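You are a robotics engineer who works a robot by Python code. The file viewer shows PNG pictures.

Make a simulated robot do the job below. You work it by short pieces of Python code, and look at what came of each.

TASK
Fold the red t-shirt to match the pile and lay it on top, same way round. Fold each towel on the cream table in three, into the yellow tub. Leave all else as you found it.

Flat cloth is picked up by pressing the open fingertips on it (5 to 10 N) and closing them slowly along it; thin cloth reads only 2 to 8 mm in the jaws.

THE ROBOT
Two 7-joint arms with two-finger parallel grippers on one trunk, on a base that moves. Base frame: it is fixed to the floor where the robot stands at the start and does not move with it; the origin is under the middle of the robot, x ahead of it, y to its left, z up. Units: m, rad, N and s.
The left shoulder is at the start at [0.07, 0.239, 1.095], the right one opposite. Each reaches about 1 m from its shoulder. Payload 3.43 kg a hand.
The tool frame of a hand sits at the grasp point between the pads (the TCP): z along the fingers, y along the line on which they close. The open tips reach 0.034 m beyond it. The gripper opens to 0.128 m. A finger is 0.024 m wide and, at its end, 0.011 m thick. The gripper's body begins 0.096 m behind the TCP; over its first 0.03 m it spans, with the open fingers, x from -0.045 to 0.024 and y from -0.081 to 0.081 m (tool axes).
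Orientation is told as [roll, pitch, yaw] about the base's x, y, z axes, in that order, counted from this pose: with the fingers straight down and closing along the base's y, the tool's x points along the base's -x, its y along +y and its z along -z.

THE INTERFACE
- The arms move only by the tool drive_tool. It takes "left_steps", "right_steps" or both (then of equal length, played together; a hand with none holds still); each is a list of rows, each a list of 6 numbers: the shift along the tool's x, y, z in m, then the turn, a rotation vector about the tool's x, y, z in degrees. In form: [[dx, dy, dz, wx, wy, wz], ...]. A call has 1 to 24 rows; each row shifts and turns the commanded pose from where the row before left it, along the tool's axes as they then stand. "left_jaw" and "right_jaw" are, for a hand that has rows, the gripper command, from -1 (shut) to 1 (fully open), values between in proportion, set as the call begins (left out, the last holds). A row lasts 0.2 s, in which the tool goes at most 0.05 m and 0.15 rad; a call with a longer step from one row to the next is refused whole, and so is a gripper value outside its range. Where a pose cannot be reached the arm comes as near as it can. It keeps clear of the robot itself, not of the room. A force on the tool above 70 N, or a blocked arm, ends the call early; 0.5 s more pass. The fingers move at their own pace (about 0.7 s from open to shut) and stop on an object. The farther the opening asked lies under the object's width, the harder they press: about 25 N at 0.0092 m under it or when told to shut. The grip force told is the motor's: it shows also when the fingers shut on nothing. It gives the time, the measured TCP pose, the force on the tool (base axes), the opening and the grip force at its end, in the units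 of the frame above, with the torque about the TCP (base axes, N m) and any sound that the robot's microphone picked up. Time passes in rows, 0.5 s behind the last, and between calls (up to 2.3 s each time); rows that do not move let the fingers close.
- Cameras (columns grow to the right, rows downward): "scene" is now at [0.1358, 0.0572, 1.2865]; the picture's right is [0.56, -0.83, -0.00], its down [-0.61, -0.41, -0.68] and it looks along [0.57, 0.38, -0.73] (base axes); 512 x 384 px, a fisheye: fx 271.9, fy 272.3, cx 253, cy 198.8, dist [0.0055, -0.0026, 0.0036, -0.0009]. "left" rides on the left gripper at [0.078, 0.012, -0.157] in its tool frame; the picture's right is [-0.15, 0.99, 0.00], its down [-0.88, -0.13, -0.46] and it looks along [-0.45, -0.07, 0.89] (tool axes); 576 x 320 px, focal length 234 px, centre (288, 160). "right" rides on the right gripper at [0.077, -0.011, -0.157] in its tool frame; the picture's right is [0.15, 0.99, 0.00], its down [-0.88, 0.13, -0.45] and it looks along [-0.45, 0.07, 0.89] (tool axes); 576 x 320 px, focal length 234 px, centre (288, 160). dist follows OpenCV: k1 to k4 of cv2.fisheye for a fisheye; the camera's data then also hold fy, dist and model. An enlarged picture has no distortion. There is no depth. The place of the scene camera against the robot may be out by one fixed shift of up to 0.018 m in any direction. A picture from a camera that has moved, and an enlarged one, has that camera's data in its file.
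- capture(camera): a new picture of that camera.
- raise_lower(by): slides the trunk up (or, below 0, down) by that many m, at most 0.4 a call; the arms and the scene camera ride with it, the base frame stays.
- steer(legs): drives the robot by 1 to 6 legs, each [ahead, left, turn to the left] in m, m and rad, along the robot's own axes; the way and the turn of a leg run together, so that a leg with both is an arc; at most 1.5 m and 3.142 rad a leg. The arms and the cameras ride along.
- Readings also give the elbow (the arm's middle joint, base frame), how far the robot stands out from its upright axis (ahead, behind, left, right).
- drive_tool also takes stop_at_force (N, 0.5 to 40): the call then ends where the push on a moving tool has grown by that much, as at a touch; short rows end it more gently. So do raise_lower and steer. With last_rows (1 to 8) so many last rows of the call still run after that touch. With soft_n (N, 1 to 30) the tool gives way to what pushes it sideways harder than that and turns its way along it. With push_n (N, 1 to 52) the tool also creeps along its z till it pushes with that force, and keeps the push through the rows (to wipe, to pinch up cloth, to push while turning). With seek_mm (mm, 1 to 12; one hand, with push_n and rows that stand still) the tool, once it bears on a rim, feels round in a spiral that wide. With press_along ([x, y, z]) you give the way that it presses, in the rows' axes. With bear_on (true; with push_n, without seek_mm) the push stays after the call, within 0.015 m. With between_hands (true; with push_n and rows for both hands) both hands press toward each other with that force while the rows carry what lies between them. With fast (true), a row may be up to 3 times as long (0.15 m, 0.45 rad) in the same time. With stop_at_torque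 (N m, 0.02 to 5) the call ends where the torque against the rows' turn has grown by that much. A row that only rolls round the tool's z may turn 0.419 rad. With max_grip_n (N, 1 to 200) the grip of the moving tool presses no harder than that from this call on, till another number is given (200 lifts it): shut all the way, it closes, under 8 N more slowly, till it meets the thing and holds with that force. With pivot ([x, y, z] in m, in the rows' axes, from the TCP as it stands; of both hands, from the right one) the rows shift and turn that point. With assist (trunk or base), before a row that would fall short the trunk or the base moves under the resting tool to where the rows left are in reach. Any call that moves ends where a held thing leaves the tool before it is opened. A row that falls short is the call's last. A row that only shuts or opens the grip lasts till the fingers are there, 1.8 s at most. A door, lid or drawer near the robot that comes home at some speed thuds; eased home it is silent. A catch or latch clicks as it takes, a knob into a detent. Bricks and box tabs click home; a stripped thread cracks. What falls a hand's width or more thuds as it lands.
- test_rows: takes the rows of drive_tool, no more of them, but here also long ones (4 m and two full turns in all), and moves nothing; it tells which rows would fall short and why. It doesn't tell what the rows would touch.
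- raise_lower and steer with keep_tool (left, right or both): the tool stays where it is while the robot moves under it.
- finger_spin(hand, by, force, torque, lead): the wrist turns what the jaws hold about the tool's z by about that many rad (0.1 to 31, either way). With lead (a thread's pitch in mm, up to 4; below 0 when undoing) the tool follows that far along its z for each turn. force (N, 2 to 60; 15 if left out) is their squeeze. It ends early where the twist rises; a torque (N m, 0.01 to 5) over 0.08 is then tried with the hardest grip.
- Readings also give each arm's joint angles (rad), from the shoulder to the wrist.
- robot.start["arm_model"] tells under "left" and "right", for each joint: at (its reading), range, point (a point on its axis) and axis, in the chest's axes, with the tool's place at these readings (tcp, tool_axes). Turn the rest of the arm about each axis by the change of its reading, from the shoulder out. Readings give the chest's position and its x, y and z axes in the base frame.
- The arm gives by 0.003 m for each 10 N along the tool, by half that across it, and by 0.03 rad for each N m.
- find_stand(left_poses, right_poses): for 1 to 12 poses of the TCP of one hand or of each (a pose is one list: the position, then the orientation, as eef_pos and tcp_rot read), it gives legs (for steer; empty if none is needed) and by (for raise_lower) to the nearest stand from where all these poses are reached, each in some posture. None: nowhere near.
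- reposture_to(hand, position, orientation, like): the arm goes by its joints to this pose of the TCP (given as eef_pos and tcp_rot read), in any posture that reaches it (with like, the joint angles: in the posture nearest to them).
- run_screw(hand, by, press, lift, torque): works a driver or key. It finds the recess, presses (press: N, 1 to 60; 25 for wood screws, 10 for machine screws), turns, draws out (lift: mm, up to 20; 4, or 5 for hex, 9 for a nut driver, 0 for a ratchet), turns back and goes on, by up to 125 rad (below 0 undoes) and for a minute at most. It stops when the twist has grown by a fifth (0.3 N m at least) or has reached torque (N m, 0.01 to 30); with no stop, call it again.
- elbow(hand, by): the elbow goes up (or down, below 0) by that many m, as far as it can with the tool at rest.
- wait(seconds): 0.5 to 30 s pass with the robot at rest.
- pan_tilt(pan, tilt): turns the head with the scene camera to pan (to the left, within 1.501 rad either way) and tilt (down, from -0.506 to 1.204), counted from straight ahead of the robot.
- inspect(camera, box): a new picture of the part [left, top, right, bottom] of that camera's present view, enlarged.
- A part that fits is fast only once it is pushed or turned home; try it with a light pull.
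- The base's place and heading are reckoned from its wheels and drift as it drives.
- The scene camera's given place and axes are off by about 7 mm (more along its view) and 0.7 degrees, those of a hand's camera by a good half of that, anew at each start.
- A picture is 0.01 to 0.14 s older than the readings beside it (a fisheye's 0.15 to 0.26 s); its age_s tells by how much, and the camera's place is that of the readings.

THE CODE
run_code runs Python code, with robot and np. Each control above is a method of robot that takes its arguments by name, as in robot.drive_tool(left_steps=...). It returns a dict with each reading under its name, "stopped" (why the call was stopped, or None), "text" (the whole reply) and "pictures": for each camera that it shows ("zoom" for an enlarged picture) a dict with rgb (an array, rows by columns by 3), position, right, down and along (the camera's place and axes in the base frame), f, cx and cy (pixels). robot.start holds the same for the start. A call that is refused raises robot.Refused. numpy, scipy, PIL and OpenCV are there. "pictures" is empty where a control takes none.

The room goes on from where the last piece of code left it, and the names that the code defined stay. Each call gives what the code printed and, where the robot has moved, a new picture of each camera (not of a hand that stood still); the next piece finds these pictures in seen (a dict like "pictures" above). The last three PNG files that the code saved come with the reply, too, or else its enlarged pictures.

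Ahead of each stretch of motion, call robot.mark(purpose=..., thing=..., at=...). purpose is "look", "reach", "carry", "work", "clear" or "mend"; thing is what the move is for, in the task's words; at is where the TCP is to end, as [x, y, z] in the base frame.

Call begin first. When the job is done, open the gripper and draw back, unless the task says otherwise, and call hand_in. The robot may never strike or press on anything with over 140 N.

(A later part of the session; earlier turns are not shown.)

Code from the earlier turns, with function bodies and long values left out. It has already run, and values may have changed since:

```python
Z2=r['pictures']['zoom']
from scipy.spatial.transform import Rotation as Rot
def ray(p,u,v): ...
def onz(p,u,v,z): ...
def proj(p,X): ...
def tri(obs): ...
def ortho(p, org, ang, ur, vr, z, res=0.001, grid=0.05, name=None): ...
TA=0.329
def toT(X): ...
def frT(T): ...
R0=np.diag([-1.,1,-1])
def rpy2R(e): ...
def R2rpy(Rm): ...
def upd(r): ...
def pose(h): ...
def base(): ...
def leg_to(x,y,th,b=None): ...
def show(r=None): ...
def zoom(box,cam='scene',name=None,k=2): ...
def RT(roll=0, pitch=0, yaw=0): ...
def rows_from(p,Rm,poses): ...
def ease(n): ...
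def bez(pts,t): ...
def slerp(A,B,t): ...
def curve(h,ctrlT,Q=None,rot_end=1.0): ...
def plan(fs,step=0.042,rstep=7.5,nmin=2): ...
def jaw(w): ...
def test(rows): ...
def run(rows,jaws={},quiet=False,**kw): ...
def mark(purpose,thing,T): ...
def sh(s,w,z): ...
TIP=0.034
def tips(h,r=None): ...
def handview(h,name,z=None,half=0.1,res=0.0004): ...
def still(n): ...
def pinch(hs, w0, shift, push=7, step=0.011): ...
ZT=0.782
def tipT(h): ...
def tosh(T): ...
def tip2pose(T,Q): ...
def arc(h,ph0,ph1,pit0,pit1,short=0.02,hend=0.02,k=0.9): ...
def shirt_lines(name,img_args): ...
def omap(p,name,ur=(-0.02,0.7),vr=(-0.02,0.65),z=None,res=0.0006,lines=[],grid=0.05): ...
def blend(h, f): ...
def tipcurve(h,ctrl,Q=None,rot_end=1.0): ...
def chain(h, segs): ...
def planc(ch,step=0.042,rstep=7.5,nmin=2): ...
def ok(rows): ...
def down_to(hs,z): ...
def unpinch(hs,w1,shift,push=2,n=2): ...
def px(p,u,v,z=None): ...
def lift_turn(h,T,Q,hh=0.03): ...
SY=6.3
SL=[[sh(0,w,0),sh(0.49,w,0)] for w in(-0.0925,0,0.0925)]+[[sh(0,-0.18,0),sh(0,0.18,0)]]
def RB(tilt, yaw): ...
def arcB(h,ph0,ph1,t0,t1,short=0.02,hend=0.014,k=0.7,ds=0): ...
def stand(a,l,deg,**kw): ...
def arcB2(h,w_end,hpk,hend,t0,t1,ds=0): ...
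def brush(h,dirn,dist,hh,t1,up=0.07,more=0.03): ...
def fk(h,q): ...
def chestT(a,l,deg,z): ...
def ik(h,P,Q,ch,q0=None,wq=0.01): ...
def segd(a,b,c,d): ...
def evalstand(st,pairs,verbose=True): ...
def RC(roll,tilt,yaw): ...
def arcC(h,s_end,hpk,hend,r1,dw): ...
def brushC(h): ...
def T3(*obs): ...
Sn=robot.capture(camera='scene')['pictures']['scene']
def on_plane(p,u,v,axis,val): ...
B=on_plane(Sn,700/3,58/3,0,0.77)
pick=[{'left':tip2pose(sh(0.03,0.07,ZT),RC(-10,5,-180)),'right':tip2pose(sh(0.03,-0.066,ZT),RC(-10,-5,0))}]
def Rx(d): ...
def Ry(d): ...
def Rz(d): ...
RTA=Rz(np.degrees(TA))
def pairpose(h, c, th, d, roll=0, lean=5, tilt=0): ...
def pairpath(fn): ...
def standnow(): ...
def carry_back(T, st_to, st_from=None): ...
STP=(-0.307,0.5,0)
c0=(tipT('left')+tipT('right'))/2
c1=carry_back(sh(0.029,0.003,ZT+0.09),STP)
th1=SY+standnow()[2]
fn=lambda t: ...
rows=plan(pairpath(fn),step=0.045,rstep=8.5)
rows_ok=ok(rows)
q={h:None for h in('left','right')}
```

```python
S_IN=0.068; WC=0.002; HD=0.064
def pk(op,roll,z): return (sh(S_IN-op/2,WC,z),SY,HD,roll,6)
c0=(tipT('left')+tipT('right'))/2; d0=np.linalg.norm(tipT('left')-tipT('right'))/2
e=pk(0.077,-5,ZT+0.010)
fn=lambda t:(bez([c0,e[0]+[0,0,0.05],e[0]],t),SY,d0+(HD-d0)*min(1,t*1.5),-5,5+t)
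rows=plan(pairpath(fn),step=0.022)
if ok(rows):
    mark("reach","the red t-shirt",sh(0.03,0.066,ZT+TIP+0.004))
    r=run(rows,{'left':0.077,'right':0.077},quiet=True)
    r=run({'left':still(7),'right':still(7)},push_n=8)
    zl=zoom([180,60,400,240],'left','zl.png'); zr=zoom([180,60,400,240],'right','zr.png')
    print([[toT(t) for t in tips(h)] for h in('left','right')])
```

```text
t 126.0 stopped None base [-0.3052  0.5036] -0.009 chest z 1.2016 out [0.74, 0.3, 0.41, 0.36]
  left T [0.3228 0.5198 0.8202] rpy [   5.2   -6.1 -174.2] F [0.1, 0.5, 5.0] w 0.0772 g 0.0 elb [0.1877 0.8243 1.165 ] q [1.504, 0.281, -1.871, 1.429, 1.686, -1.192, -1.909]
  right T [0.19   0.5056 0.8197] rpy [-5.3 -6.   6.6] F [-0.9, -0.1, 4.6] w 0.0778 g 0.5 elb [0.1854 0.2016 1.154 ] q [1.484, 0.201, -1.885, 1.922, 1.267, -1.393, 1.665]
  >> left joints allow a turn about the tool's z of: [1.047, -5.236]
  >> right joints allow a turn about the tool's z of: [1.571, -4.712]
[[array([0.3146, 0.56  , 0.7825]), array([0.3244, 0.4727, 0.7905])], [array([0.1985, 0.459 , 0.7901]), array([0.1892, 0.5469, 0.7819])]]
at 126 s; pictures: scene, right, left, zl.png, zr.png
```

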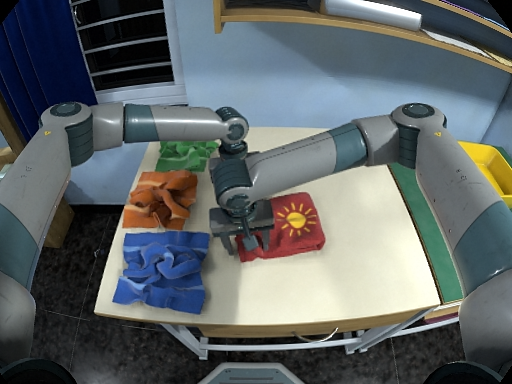

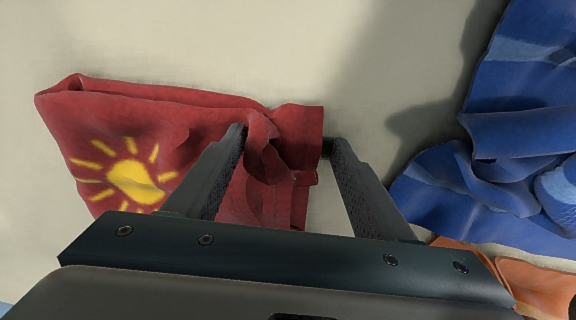

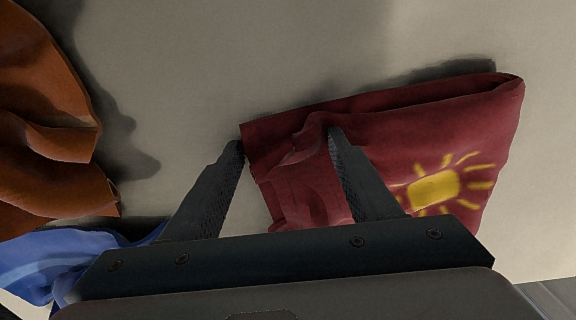

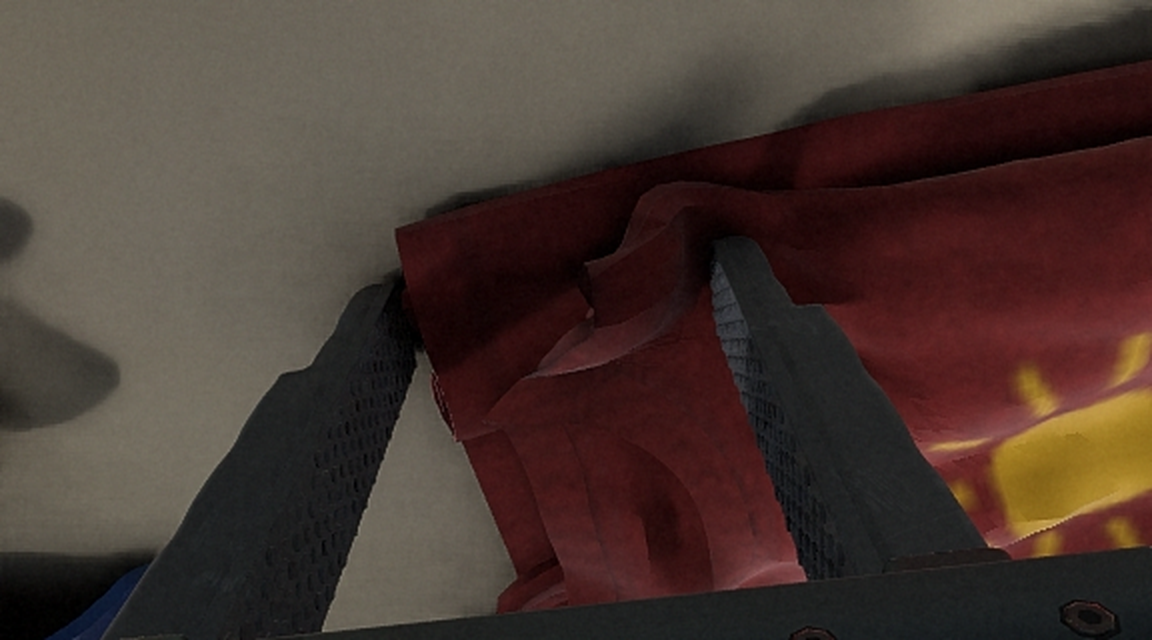

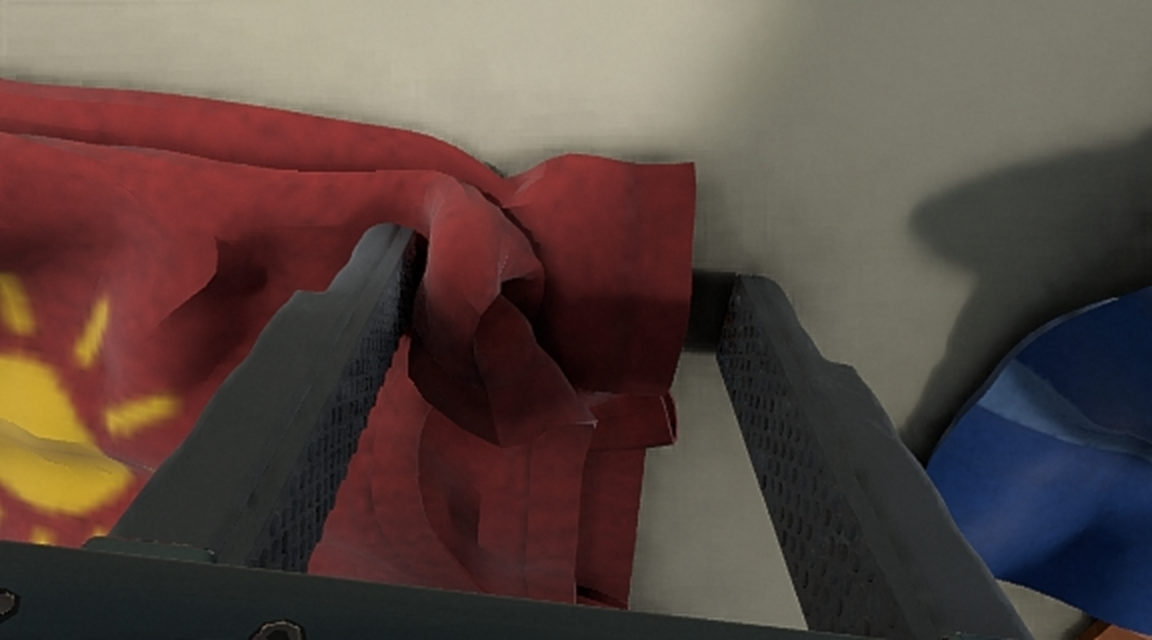

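```python
def scoop(fnp,seq,push=7,zin=0.0075):
    # seq: (opening, roll) pairs; fnp(h,op,roll,z) gives the ideal pose
    for (o0,r0),(o1,r1) in zip(seq[:-1],seq[1:]):
        rows={}
        hs=fnp(None,0,0,0)
        for h in hs:
            zz=lambda o,r: ZT+(o+0.011)/2*np.sin(np.radians(abs(r)))
            a=fnp(h,o0,r0,zz(o0,r0)); b=fnp(h,o1,r1,zz(o1,r1))
            rows[h]=rows_from(*a,[b])+still(2 if (o1,r1)==seq[-1] else 1)
        r=run(rows,{h:(0 if (o1,r1)==seq[-1] else o1) for h in hs},quiet=True,push_n=push)
        print([(h,r[h+'_grip_width'],r[h+'_wrist_force'][2],[round(float(t[2])-ZT,4) for t in tips(h)]) for h in hs])
        if r['stopped']: break
    show(r); return r
mark("work","the red t-shirt",sh(0.06,0.066,ZT+TIP+0.004))
fnp=lambda h,o,rl,z:(['left','right'] if h is None else pairpose(h,*pk(o,rl,z)))
r=scoop(fnp,[(0.077,-5),(0.063,-5.8),(0.049,-7.2),(0.036,-9.2),(0.024,-12),(0.012,-14)])
zl=zoom([180,60,400,240],'left','zl.png'); zr=zoom([180,60,400,240],'right','zr.png')
```

```text
[('left', 0.0629, 5.8, [0.0004, 0.0083]), ('right', 0.0623, 4.2, [0.007, -0.0005])]
[('left', 0.0487, 6.0, [0.0006, 0.0084]), ('right', 0.0484, 4.9, [0.007, -0.0003])]
[('left', 0.0353, 5.5, [0.0009, 0.0086]), ('right', 0.0344, 5.9, [0.0071, -0.0001])]
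[('left', 0.0245, 7.1, [0.0016, 0.0088]), ('right', 0.0226, 5.6, [0.0074, 0.0005])]
[('left', 0.0109, 7.4, [0.005, 0.0102]), ('right', 0.0109, 8.7, [0.009, 0.0038])]
t 131.6 stopped None base [-0.3052  0.5036] -0.009 chest z 1.2014 out [0.74, 0.3, 0.42, 0.35]
  left T [0.3252 0.4942 0.8224] rpy [  14.    -5.9 -175.3] F [-1.3, 1.5, 7.4] w 0.0109 g 25.2 elb [0.1824 0.8366 1.147 ] q [1.457, 0.311, -1.801, 1.442, 1.684, -1.1, -1.953]
  right T [0.1924 0.4796 0.8212] rpy [-13.9  -6.3   8. ] F [-0.8, 1.4, 8.7] w 0.0109 g 24.2 elb [0.1886 0.2142 1.164 ] q [1.51, 0.169, -1.929, 1.909, 1.288, -1.496, 1.665]
  >> left joints allow a turn about the tool's z of: [1.047, -5.411]
  >> right joints allow a turn about the tool's z of: [1.396, -4.712]
at 132 s; pictures: scene, right, left, zl.png, zr.png
```

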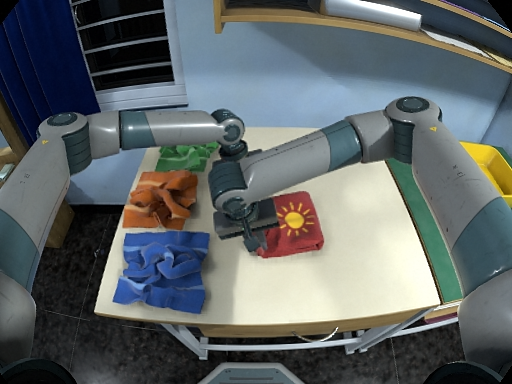

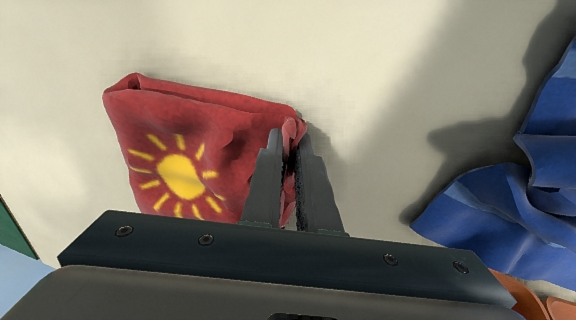

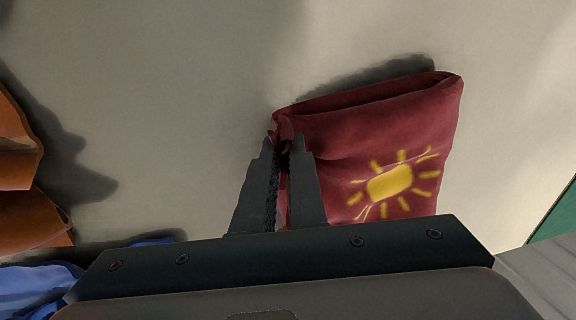

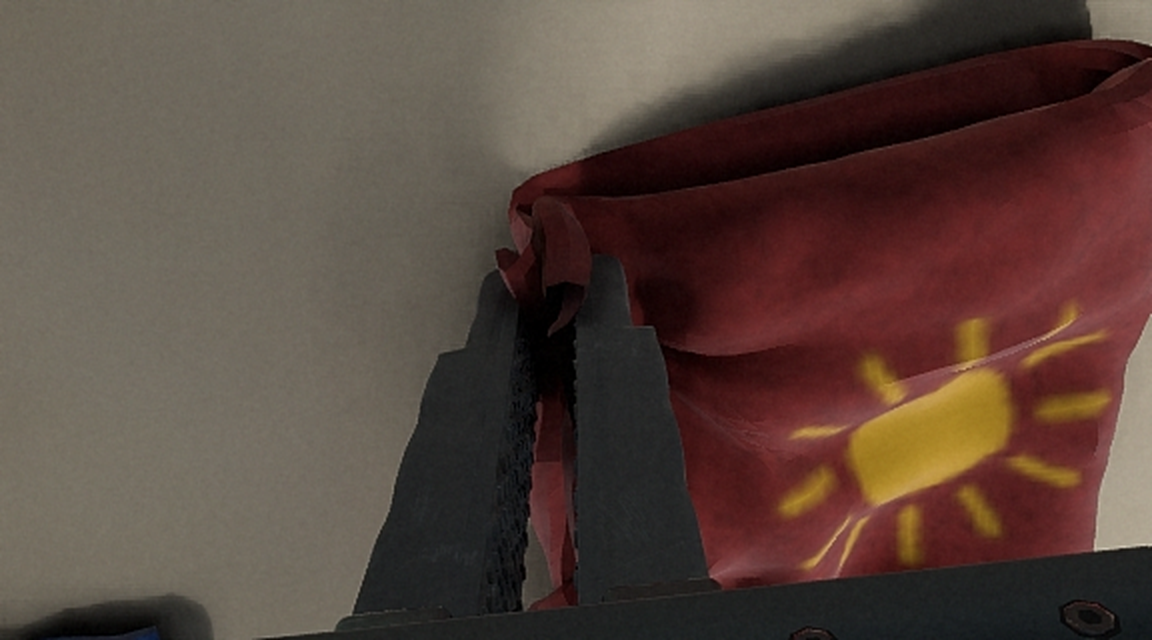

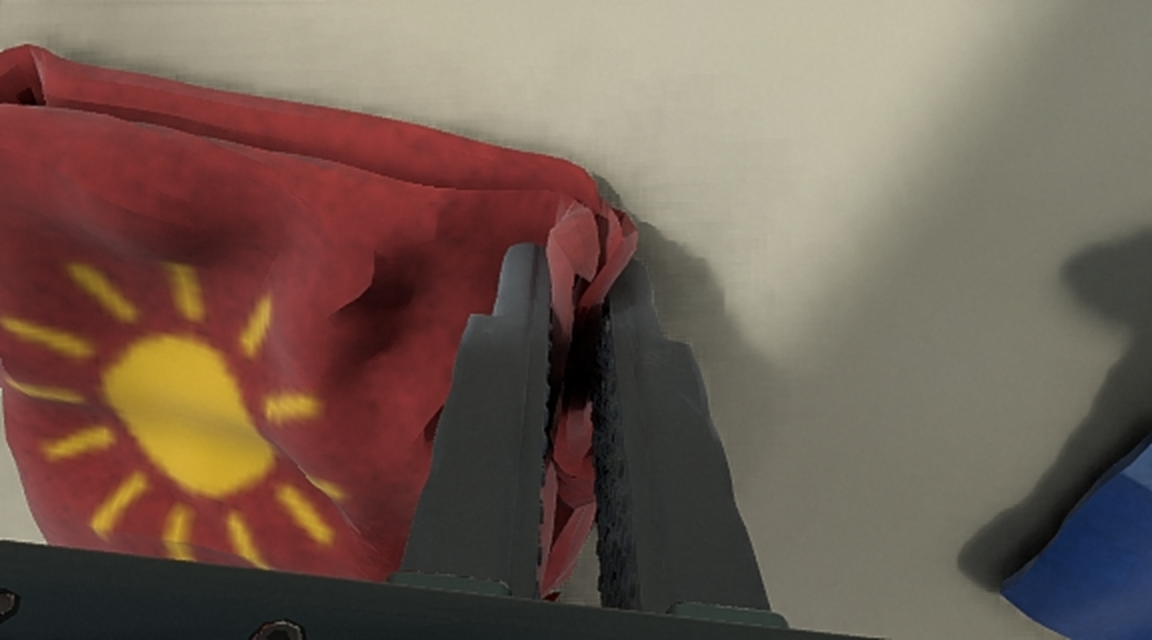

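```python
def pp(c,th,d,roll,lean,tilt): return {h:pairpose(h,c,th,d,roll,lean,tilt) for h in('left','right')}
path=[pp([0.28,-0.62,1.12],93,0.064,-35,6,8),pp([0.41,-0.745,1.01],93,0.064,-45,6,10),pp([0.265,-0.755,0.845],93,0.064,-14,6,10),pp([0.17,-0.76,0.85],93,0.064,0,6,10)]
for st in [(-0.35,-0.21,-30,1.2),(-0.33,-0.25,-20,1.2),(-0.33,-0.2,-25,1.2),(-0.36,-0.28,-15,1.2),(-0.33,-0.16,-35,1.2)]:
    ch=chestT(*st); q={'left':[1.6,0.2,-1.9,1.4,1.6,-1.2,-0.3],'right':[1.6,0.6,-1.8,1.4,1.6,-1.4,-0.3]}; print(st)
    for pr in path:
        s={h:ik(h,*pr[h],ch,q[h]) for h in pr}
        for h in s: q[h]=s[h]['q']
        ln={h:[s[h]['pts'][1],s[h]['pts'][3],s[h]['pts'][5],toT(pr[h][0]-pr[h][1][:,2]*0.1)] for h in s}
        d=min(segd(ln['left'][i],ln['left'][i+1],ln['right'][j],ln['right'][j+1]) for i in range(3) for j in range(3))
        cam=toT(pr['right'][0]+pr['right'][1]@np.array([0.105,0,-0.165]))
        print('   ',[(h[0],round(s[h]['err'],3),round(s[h]['marg'],2),s[h]['j']) for h in s],'relbow',np.round(s['right']['pts'][3],2),'cam',np.round(cam,3),round(d,2))
```

```text
(-0.35, -0.21, -30, 1.2)
    [('l', np.float64(0.0), np.float64(0.59), 6), ('r', np.float64(0.0), np.float64(0.86), 6)] relbow [-0.18 -0.81  1.3 ] cam [ 0.172 -0.788  1.286] 0.16
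    [('l', np.float64(0.0), np.float64(0.37), 2), ('r', np.float64(0.0), np.float64(0.77), 2)] relbow [-0.11 -0.77  1.2 ] cam [ 0.273 -0.907  1.156] 0.16
    [('l', np.float64(0.0), np.float64(0.37), 2), ('r', np.float64(0.0), np.float64(0.81), 2)] relbow [-0.13 -0.78  1.17] cam [ 0.223 -0.912  1.045] 0.16
    [('l', np.float64(0.0), np.float64(0.38), 2), ('r', np.float64(0.0), np.float64(0.64), 6)] relbow [-0.16 -0.8   1.19] cam [ 0.178 -0.915  1.056] 0.16
(-0.33, -0.25, -20, 1.2)
    [('l', np.float64(0.0), np.float64(0.51), 2), ('r', np.float64(0.0), np.float64(0.7), 4)] relbow [-0.15 -0.87  1.3 ] cam [ 0.172 -0.788  1.286] 0.16
    [('l', np.float64(0.0), np.float64(0.22), 2), ('r', np.float64(0.0), np.float64(0.91), 3)] relbow [-0.11 -0.86  1.21] cam [ 0.273 -0.907  1.156] 0.16
    [('l', np.float64(0.0), np.float64(0.23), 2), ('r', np.float64(0.0), np.float64(0.77), 3)] relbow [-0.12 -0.87  1.18] cam [ 0.223 -0.912  1.045] 0.16
    [('l', np.float64(0.0), np.float64(0.24), 2), ('r', np.float64(0.0), np.float64(0.67), 6)] relbow [-0.15 -0.88  1.2 ] cam [ 0.178 -0.915  1.056] 0.16
(-0.33, -0.2, -25, 1.2)
    [('l', np.float64(0.0), np.float64(0.5), 2), ('r', np.float64(0.0), np.float64(0.84), 6)] relbow [-0.18 -0.82  1.29] cam [ 0.172 -0.788  1.286] 0.16
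    [('l', np.float64(0.0), np.float64(0.2), 2), ('r', np.float64(0.0), np.float64(0.98), 3)] relbow [-0.12 -0.8   1.2 ] cam [ 0.273 -0.907  1.156] 0.16
    [('l', np.float64(0.0), np.float64(0.21), 2), ('r', np.float64(0.0), np.float64(0.82), 3)] relbow [-0.13 -0.8   1.17] cam [ 0.223 -0.912  1.045] 0.16
    [('l', np.float64(0.0), np.float64(0.22), 2), ('r', np.float64(0.0), np.float64(0.66), 6)] relbow [-0.16 -0.82  1.19] cam [ 0.178 -0.915  1.056] 0.16
(-0.36, -0.28, -15, 1.2)
    [('l', np.float64(0.0), np.float64(0.49), 2), ('r', np.float64(0.0), np.float64(0.69), 4)] relbow [-0.14 -0.89  1.3 ] cam [ 0.172 -0.788  1.286] 0.16
    [('l', np.float64(0.0), np.float64(0.18), 2), ('r', np.float64(0.0), np.float64(0.89), 3)] relbow [-0.11 -0.88  1.22] cam [ 0.273 -0.907  1.156] 0.16
    [('l', np.float64(0.0), np.float64(0.18), 2), ('r', np.float64(0.0), np.float64(0.76), 3)] relbow [-0.12 -0.89  1.19] cam [ 0.223 -0.912  1.045] 0.16
    [('l', np.float64(0.0), np.float64(0.2), 2), ('r', np.float64(0.0), np.float64(0.67), 6)] relbow [-0.14 -0.9   1.2 ] cam [ 0.178 -0.915  1.056] 0.16
(-0.33, -0.16, -35, 1.2)
    [('l', np.float64(0.0), np.float64(0.56), 6), ('r', np.float64(0.0), np.float64(0.87), 6)] relbow [-0.2  -0.76  1.29] cam [ 0.172 -0.788  1.286] 0.16
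    [('l', np.float64(0.0), np.float64(0.36), 2), ('r', np.float64(0.0), np.float64(0.58), 4)] relbow [-0.1  -0.69  1.19] cam [ 0.273 -0.907  1.156] 0.16
    [('l', np.float64(0.0), np.float64(0.36), 2), ('r', np.float64(0.0), np.float64(0.67), 4)] relbow [-0.12 -0.71  1.15] cam [ 0.223 -0.912  1.045] 0.16
    [('l', np.float64(0.0), np.float64(0.36), 2), ('r', np.float64(0.0), np.float64(0.62), 6)] relbow [-0.16 -0.74  1.17] cam [ 0.178 -0.915  1.056] 0.16
at 132 s; pictures: none, as the robot has not moved
```

```python
c0=(tipT('left')+tipT('right'))/2; s0=tosh(c0)[0]; print(tosh(c0))
fn=lambda t:(bez([c0,sh(s0+0.01,WC,ZT+0.09),sh(0.17,WC,ZT+0.15),sh(0.20,WC,ZT+0.18),sh(0.20,WC,ZT+0.245)],t),SY,HD+0.001*t,-14,6)
rows=plan(pairpath(fn),step=0.028); print(len(rows['left']))
if ok(rows):
    mark("carry","the red t-shirt",sh(0.2,0.066,ZT+0.28))
    r=run(rows)
    Zc=zoom([200,110,380,290],name='zc.png',k=2)
```

```text
[0.0617 0.0015]
15
t 136.3 stopped None base [-0.3052  0.5036] -0.009 chest z 1.1984 out [0.76, 0.3, 0.3, 0.5]
  left T [0.3429 0.3561 1.0565] rpy [  13.9   -5.8 -175.2] F [-0.3, -0.8, 0.2] w 0.0105 g 23.9 elb [0.19   0.7104 1.27  ] q [1.74, 0.017, -1.606, 1.164, 1.909, -1.408, -1.901]
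  right T [0.2077 0.3418 1.0564] rpy [-14.1  -5.6   7.6] F [0.8, 0.9, -0.1] w 0.0105 g 22.8 elb [0.1256 0.0635 1.318 ] q [1.897, 0.543, -1.712, 2.114, 1.686, -1.682, 1.408]
  >> left joints allow a turn about the tool's z of: [1.047, -5.236]
  >> right joints allow a turn about the tool's z of: [1.571, -4.363]
at 136 s; pictures: scene, right, left, zc.png
```

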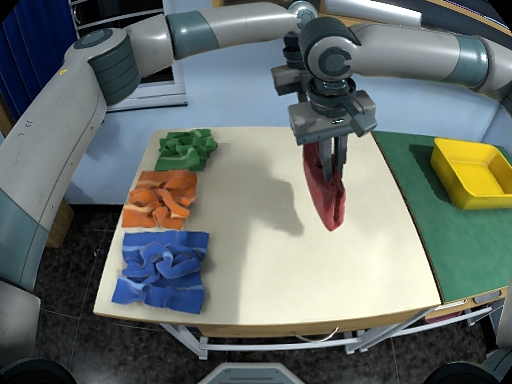

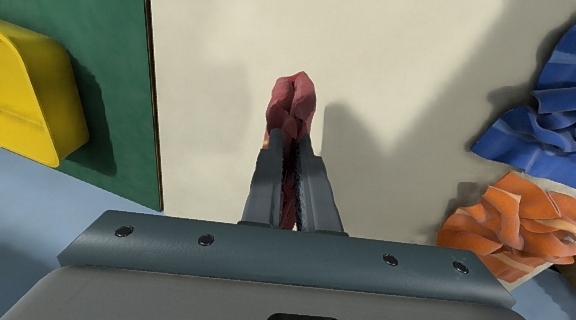

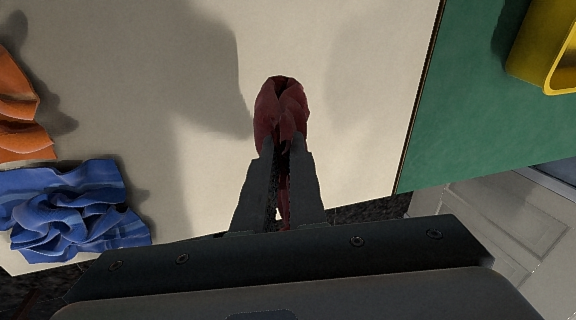

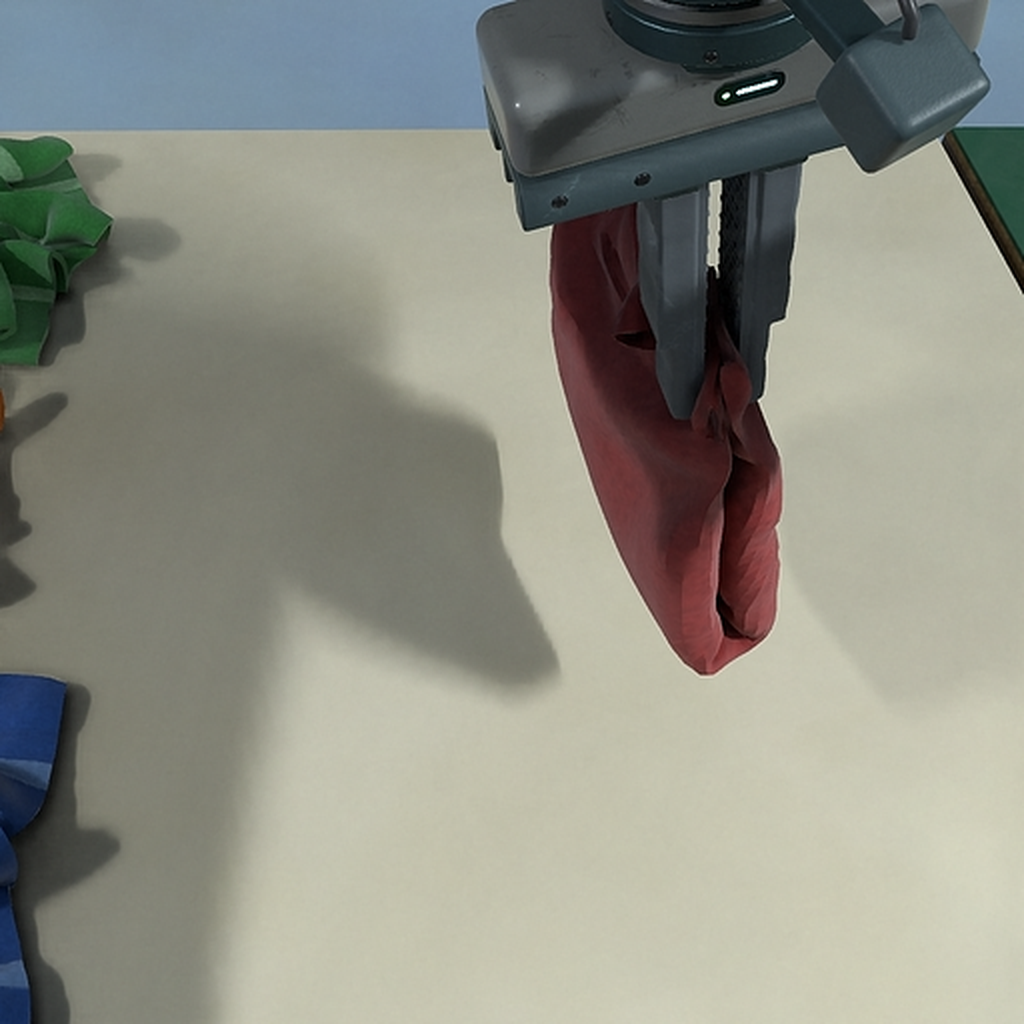

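```python
TW_A=zoom([100,215,220,325]); TW_B=zoom([110,120,230,240])
STPILE=(-0.33,-0.18,-33)
c0=(tipT('left')+tipT('right'))/2; c1=carry_back([0.27,-0.58,1.11],STPILE); th1=93+33+standnow()[2]; print(c1,th1)
fn=lambda t:(bez([c0,(c0+c1)/2+[-0.02,0,0.02],c1],t),SY+(th1-SY)*t,HD+0.001,-14-16*t,6,10*t)
rows=plan(pairpath(fn),step=0.04,rstep=8.4); print(len(rows['left']))
if ok(rows):
    mark("carry","the red t-shirt",[0.27,-0.58,1.14])
    r=run(rows)
```

```text
[0.4158 0.4884 1.11  ] 125.48433798438226
18
t 143.8 stopped None base [-0.3052  0.5036] -0.009 chest z 1.1991 out [0.78, 0.3, 0.42, 0.47]
  left T [0.3591 0.5412 1.1372] rpy [ 30.9 -13.9 -62.6] F [1.1, 1.0, 0.6] w 0.0102 g 22.7 elb [0.1303 0.8481 1.402 ] q [2.107, 0.335, -1.892, 1.841, 1.426, -1.318, 0.504]
  right T [0.4392 0.4283 1.138 ] rpy [-29.8   3.4 123.1] F [-0.6, 0.9, 0.3] w 0.0102 g 22.5 elb [0.1454 0.0938 1.299 ] q [1.826, 0.466, -1.571, 1.555, 1.485, -1.26, -1.044]
  >> left joints allow a turn about the tool's z of: [3.491, -2.793]
  >> right joints allow a turn about the tool's z of: [4.014, -1.92]
at 144 s; pictures: scene, right, left, 193_zoom.png, 194_zoom.png
```

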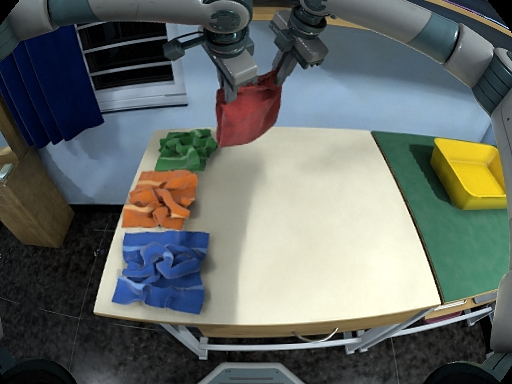

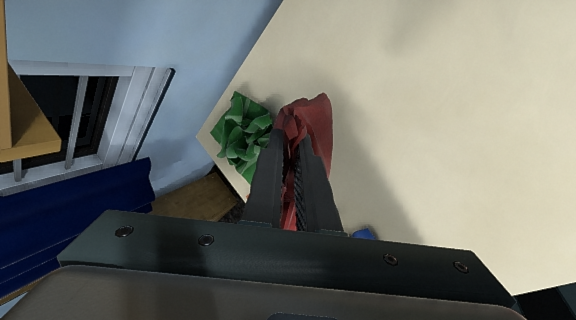

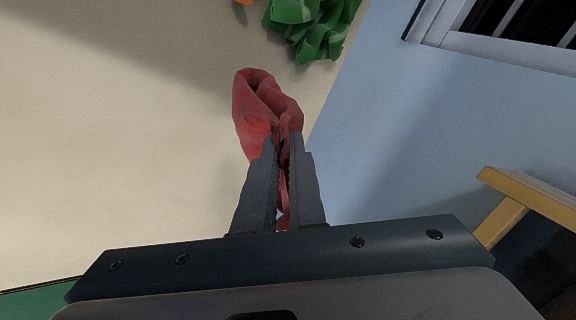

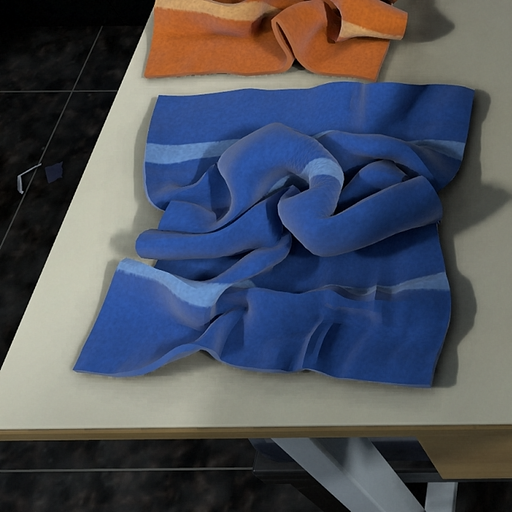

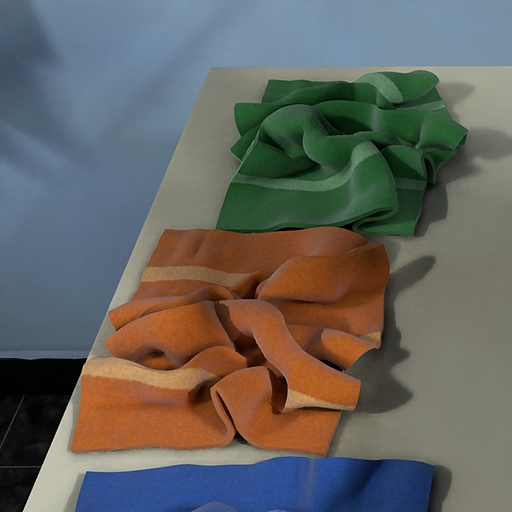

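```python
print('shelf corner',T3((seen['right'],61,144),(seen['left'],484,172)))
def route(pts,**kw):
    b=base(); legs=[]
    for a,l,deg in pts:
        g=frT([a,l]); th=TA+np.radians(deg); legs.append(leg_to(g[0],g[1],th,b)); b=np.array([g[0],g[1],th])
    r=upd(robot.steer(legs=legs,**kw)); show(r); return r
mark("carry","the red t-shirt",[0.27,-0.58,1.14])
r=route([(-0.335,0.27,-11),(-0.34,0.04,-22),STPILE])
ZP=zoom([230,130,400,290],name='zc.png',k=2)
```

```text
shelf corner (array([0.5872, 0.5765, 1.2008]), [0.0008, 0.0008])
t 149.4 stopped None base [-0.3278 -0.1836] -0.581 chest z 1.1991 out [0.78, 0.3, 0.42, 0.47]
  left T [ 0.2515 -0.5088  1.1374] rpy [ 30.9 -14.  -94.8] F [1.8, 0.5, 0.5] w 0.0102 g 23.4 elb [ 0.2241 -0.1275  1.403 ] q [2.107, 0.332, -1.89, 1.841, 1.424, -1.321, 0.513]
  right T [ 0.2584 -0.6459  1.1377] rpy [-29.9   3.7  90.9] F [0.3, 0.8, 0.0] w 0.0102 g 22.1 elb [-0.1686 -0.7701  1.299 ] q [1.826, 0.468, -1.571, 1.559, 1.482, -1.26, -1.045]
at 150 s; pictures: scene, right, left, zc.png
```

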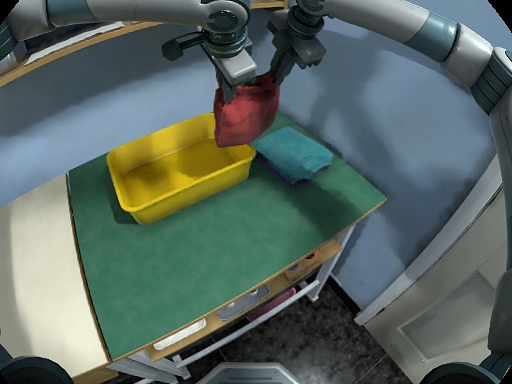

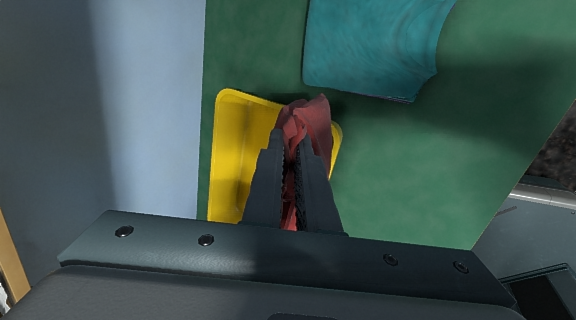

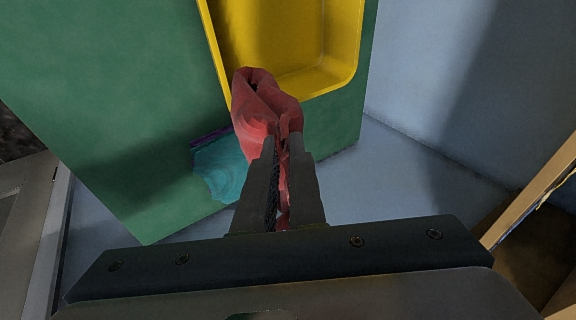

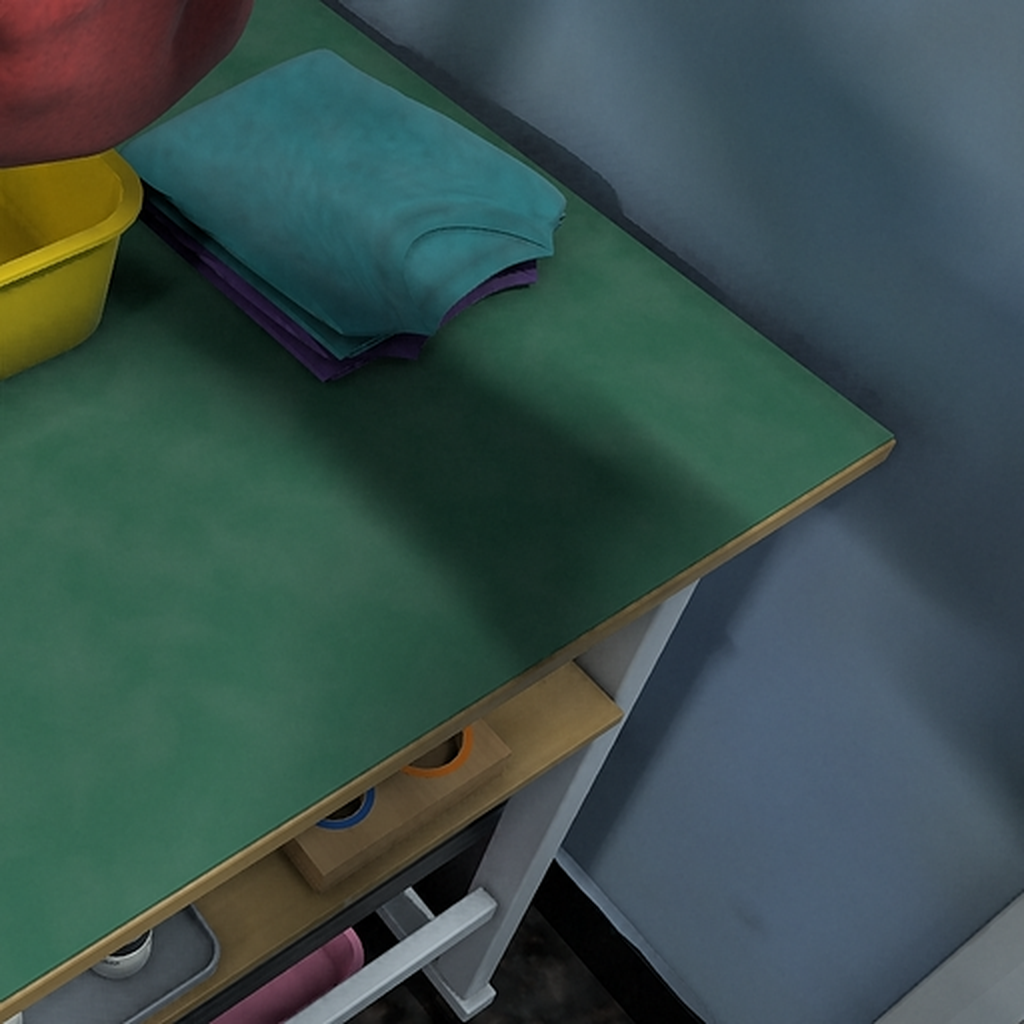

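```python
PR=seen['right']; PL=seen['left']; PS=seen['scene']
print('neck tip L',T3((ZP,431/2,335/2),(PR,437,73)))
print('shoulder L',T3((ZP,343/2,334/2),(PR,419,92)))
print('far L',T3((ZP,118/2,151/2),(PR,304,80)))
print('neck tip R',T3((ZP,552/2,255/2),(PL,214,200)))
print('table FR',T3((ZP,895/2,437/2),(PL,145,246)))
print('table BR',px(PL,357,146,ZT),'edge',px(ZP,320/2,0,ZT))
print('floor/wall',px(ZP,545/2,915/2,0),px(ZP,650/2,1020/2,0),px(PS,357,323,0),px(PS,325,293,0))
print('purple corner',px(ZP,324/2,381/2,ZT+0.003),px(ZP,145/2,222/2,ZT+0.003))
zq=zoom([230,0,470,130],'right')
omap(ZP,'o0.png',ur=(0.1,0.55),vr=(-0.97,-0.55),res=0.0005,z=0.822)
omap(zq,'o1.png',ur=(0.1,0.55),vr=(-0.97,-0.55),res=0.0005,z=0.822)
omap(PS,'o2.png',ur=(0.2,0.8),vr=(-0.75,-0.05),res=0.0007,z=0.885)
```

```text
neck tip L (array([ 0.1817, -0.7296,  0.8178]), [0.005, 0.005])
shoulder L (array([ 0.2012, -0.691 ,  0.8213]), [0.0125, 0.0125])
far L (array([ 0.4102, -0.6692,  0.8209]), [0.0068, 0.0068])
neck tip R (array([ 0.1933, -0.8277,  0.8259]), [0.0035, 0.0035])
table FR (array([ 0.0016, -0.9062,  0.7928]), [0.0006, 0.0006])
table BR [ 0.7278 -0.9546  0.782 ] edge [ 0.5319 -0.9251  0.782 ]
floor/wall [ 0.0565 -0.9349  0.    ] [-0.073  -0.9456  0.    ] [-0.2195 -0.9134  0.    ] [ 0.0246 -0.8856  0.    ]
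purple corner [ 0.2127 -0.6757  0.785 ] [ 0.3863 -0.6671  0.785 ]
at 151 s; pictures: o0.png, o1.png, o2.png
```

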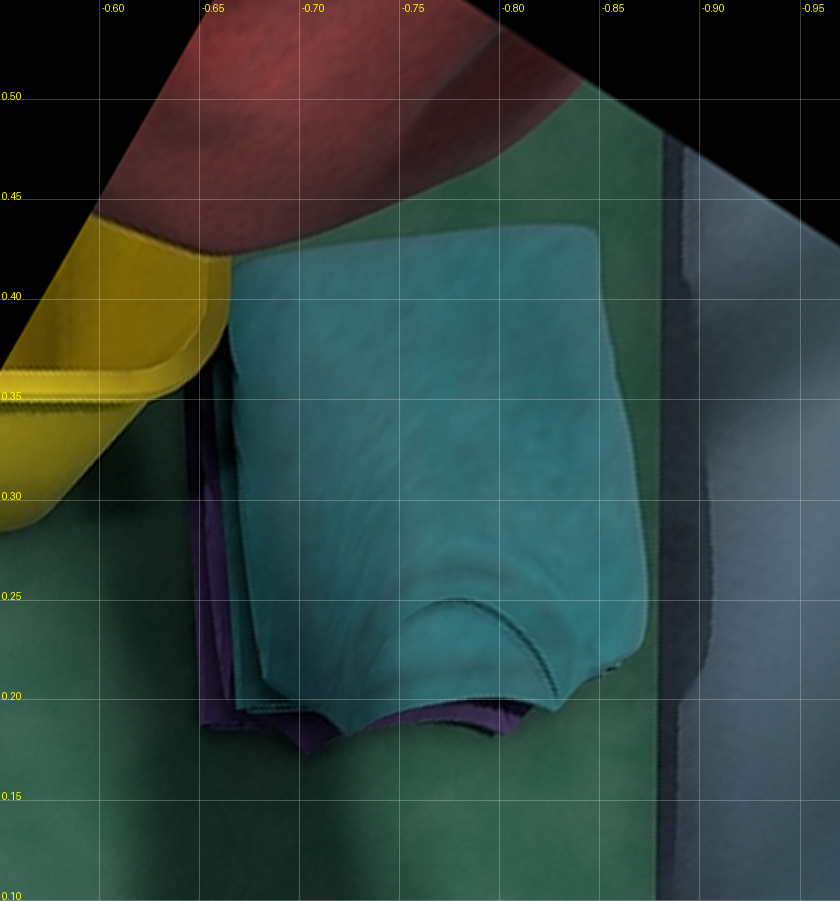

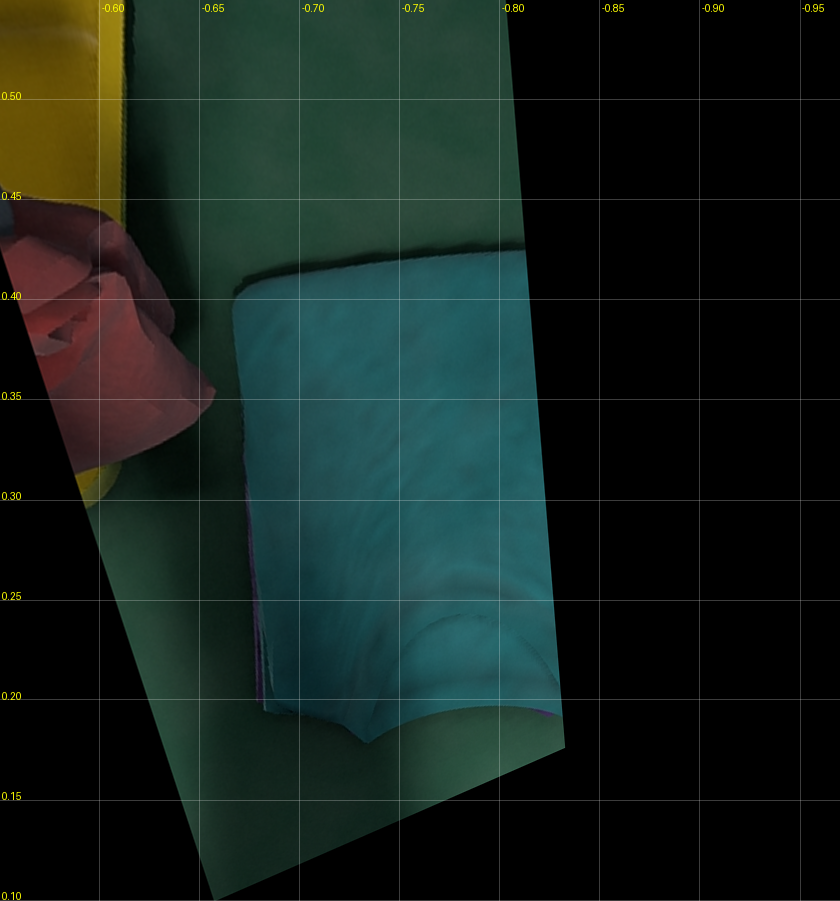

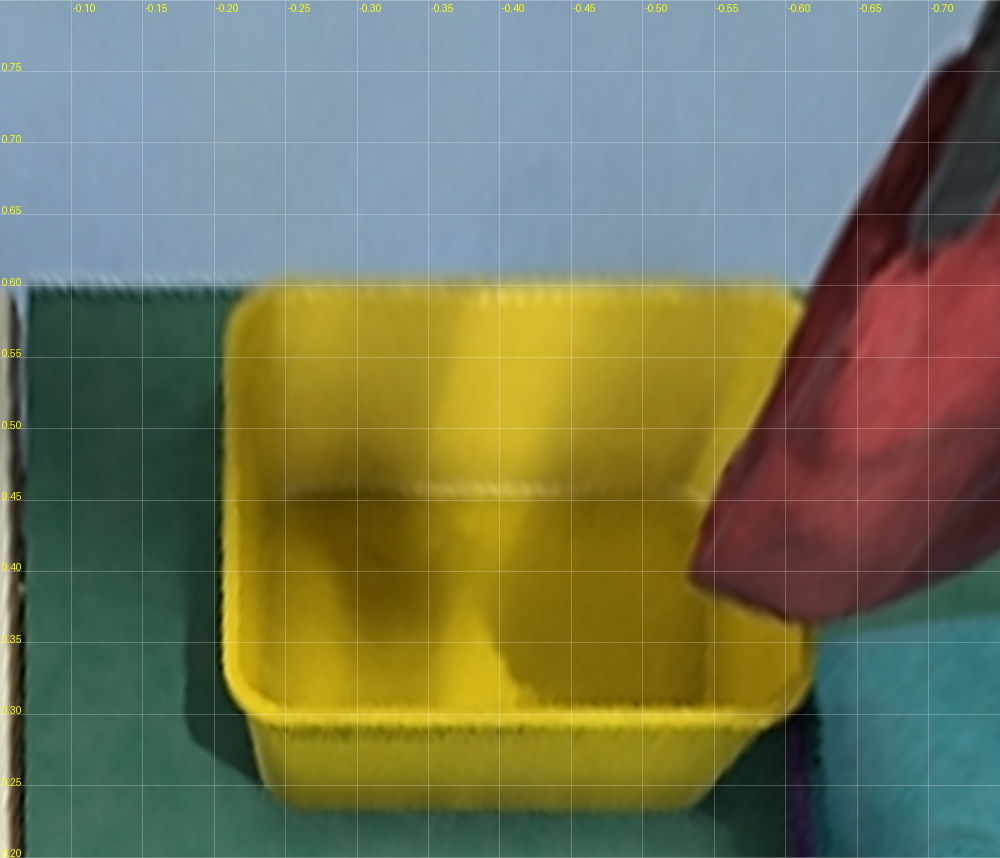

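```python
def pile(a,z): return np.array([a,-0.781+(a-0.184)*0.0787,z])
THP=94.5
c0=(tipT('left')+tipT('right'))/2
f1=lambda t:(bez([c0,[0.33,-0.70,1.11],pile(0.408,1.07),pile(0.408,1.003)],t),93+(THP-93)*t,HD+0.001,-30-10*t,6-t,10+8*min(1,1.6*t))
rows=plan(pairpath(f1),step=0.03); print(len(rows['left']))
if ok(rows):
    mark("carry","the red t-shirt",pile(0.39,1.03))
    r=run(rows)
    Zc=zoom([215,70,375,230],name='zc.png',k=2)
```

```text
13
t 154.3 stopped None base [-0.3279 -0.1836] -0.581 chest z 1.1987 out [0.99, 0.3, 0.31, 0.41]
  left T [ 0.3817 -0.6875  1.0274] rpy [  42.2  -17.4 -100.8] F [2.1, 0.4, 1.6] w 0.0102 g 22.7 elb [ 0.2009 -0.2729  1.273 ] q [1.777, 0.012, -1.986, 1.101, 1.14, -1.03, 0.267]
  right T [ 0.3905 -0.8226  1.0282] rpy [-40.7  10.   86.1] F [0.6, 1.6, 1.0] w 0.0102 g 22.9 elb [-0.1012 -0.7308  1.202 ] q [1.576, 0.295, -1.548, 0.833, 1.361, -0.883, -1.539]
  >> left joints allow a turn about the tool's z of: [3.316, -3.665]
  >> right joints allow a turn about the tool's z of: [4.712, -1.396]
at 154 s; pictures: scene, right, left, zc.png
```

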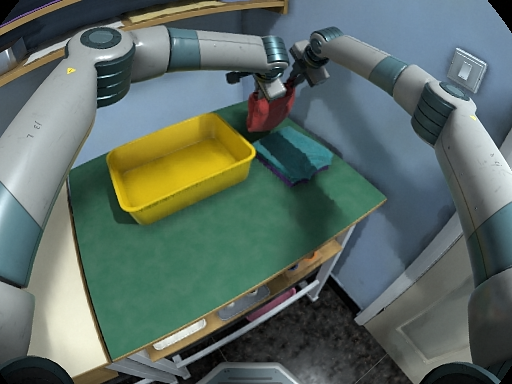

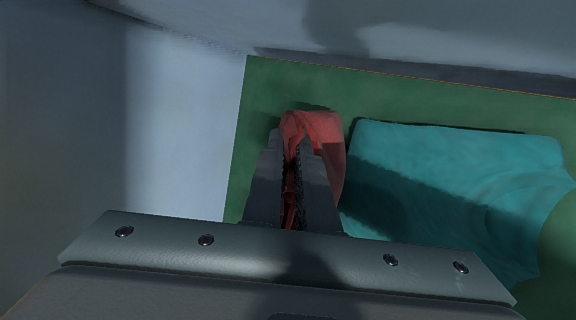

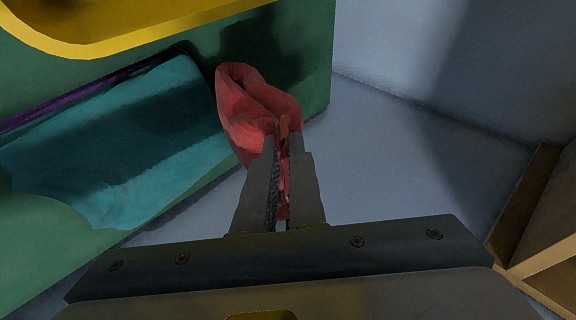

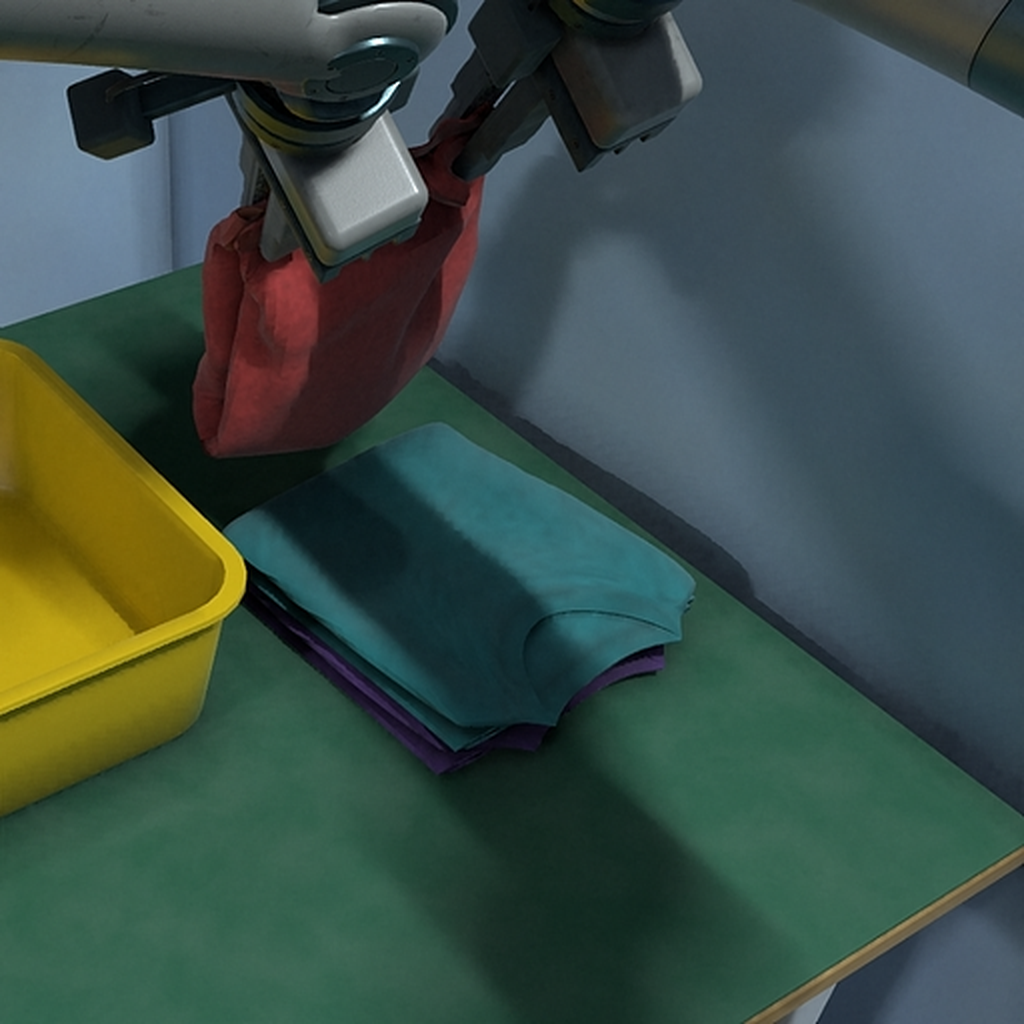

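```python
print('bottom L',T3((Zc,217/2,456/2),(seen['left'],219,66)))
print('bottom L2',T3((Zc,195/2,415/2),(seen['left'],243,63)))
print('pile far L',T3((Zc,222/2,530/2),(seen['left'],188,55)))
print('pile far R',T3((Zc,441/2,422/2),(seen['right'],358,120)))
print('pile neckR',T3((Zc,681/2,641/2),(seen['left'],93,227)))
for z in(0.85,0.87,0.89): print(z,px(seen['right'],338,115,z),px(Zc,390/2,405/2,z))
print(tipT('left'),tipT('right'))
```

```text
bottom L (array([ 0.4182, -0.6703,  0.8746]), [0.005, 0.005])
bottom L2 (array([ 0.441 , -0.6707,  0.8892]), [0.0055, 0.0055])
pile far L (array([ 0.4031, -0.6635,  0.8342]), [0.0048, 0.0048])
pile far R (array([ 0.4277, -0.8466,  0.8235]), [0.0038, 0.0038])
pile neckR (array([ 0.197 , -0.8319,  0.8179]), [0.0009, 0.0009])
0.85 [ 0.4452 -0.8503  0.85  ] [ 0.4343 -0.8036  0.85  ]
0.87 [ 0.4356 -0.8516  0.87  ] [ 0.4106 -0.7836  0.87  ]
0.89 [ 0.426  -0.8529  0.89  ] [ 0.3869 -0.7637  0.89  ]
[ 0.4028 -0.6992  1.0034] [ 0.4123 -0.8286  1.0028]
at 154 s; pictures: none, as the robot has not moved
```

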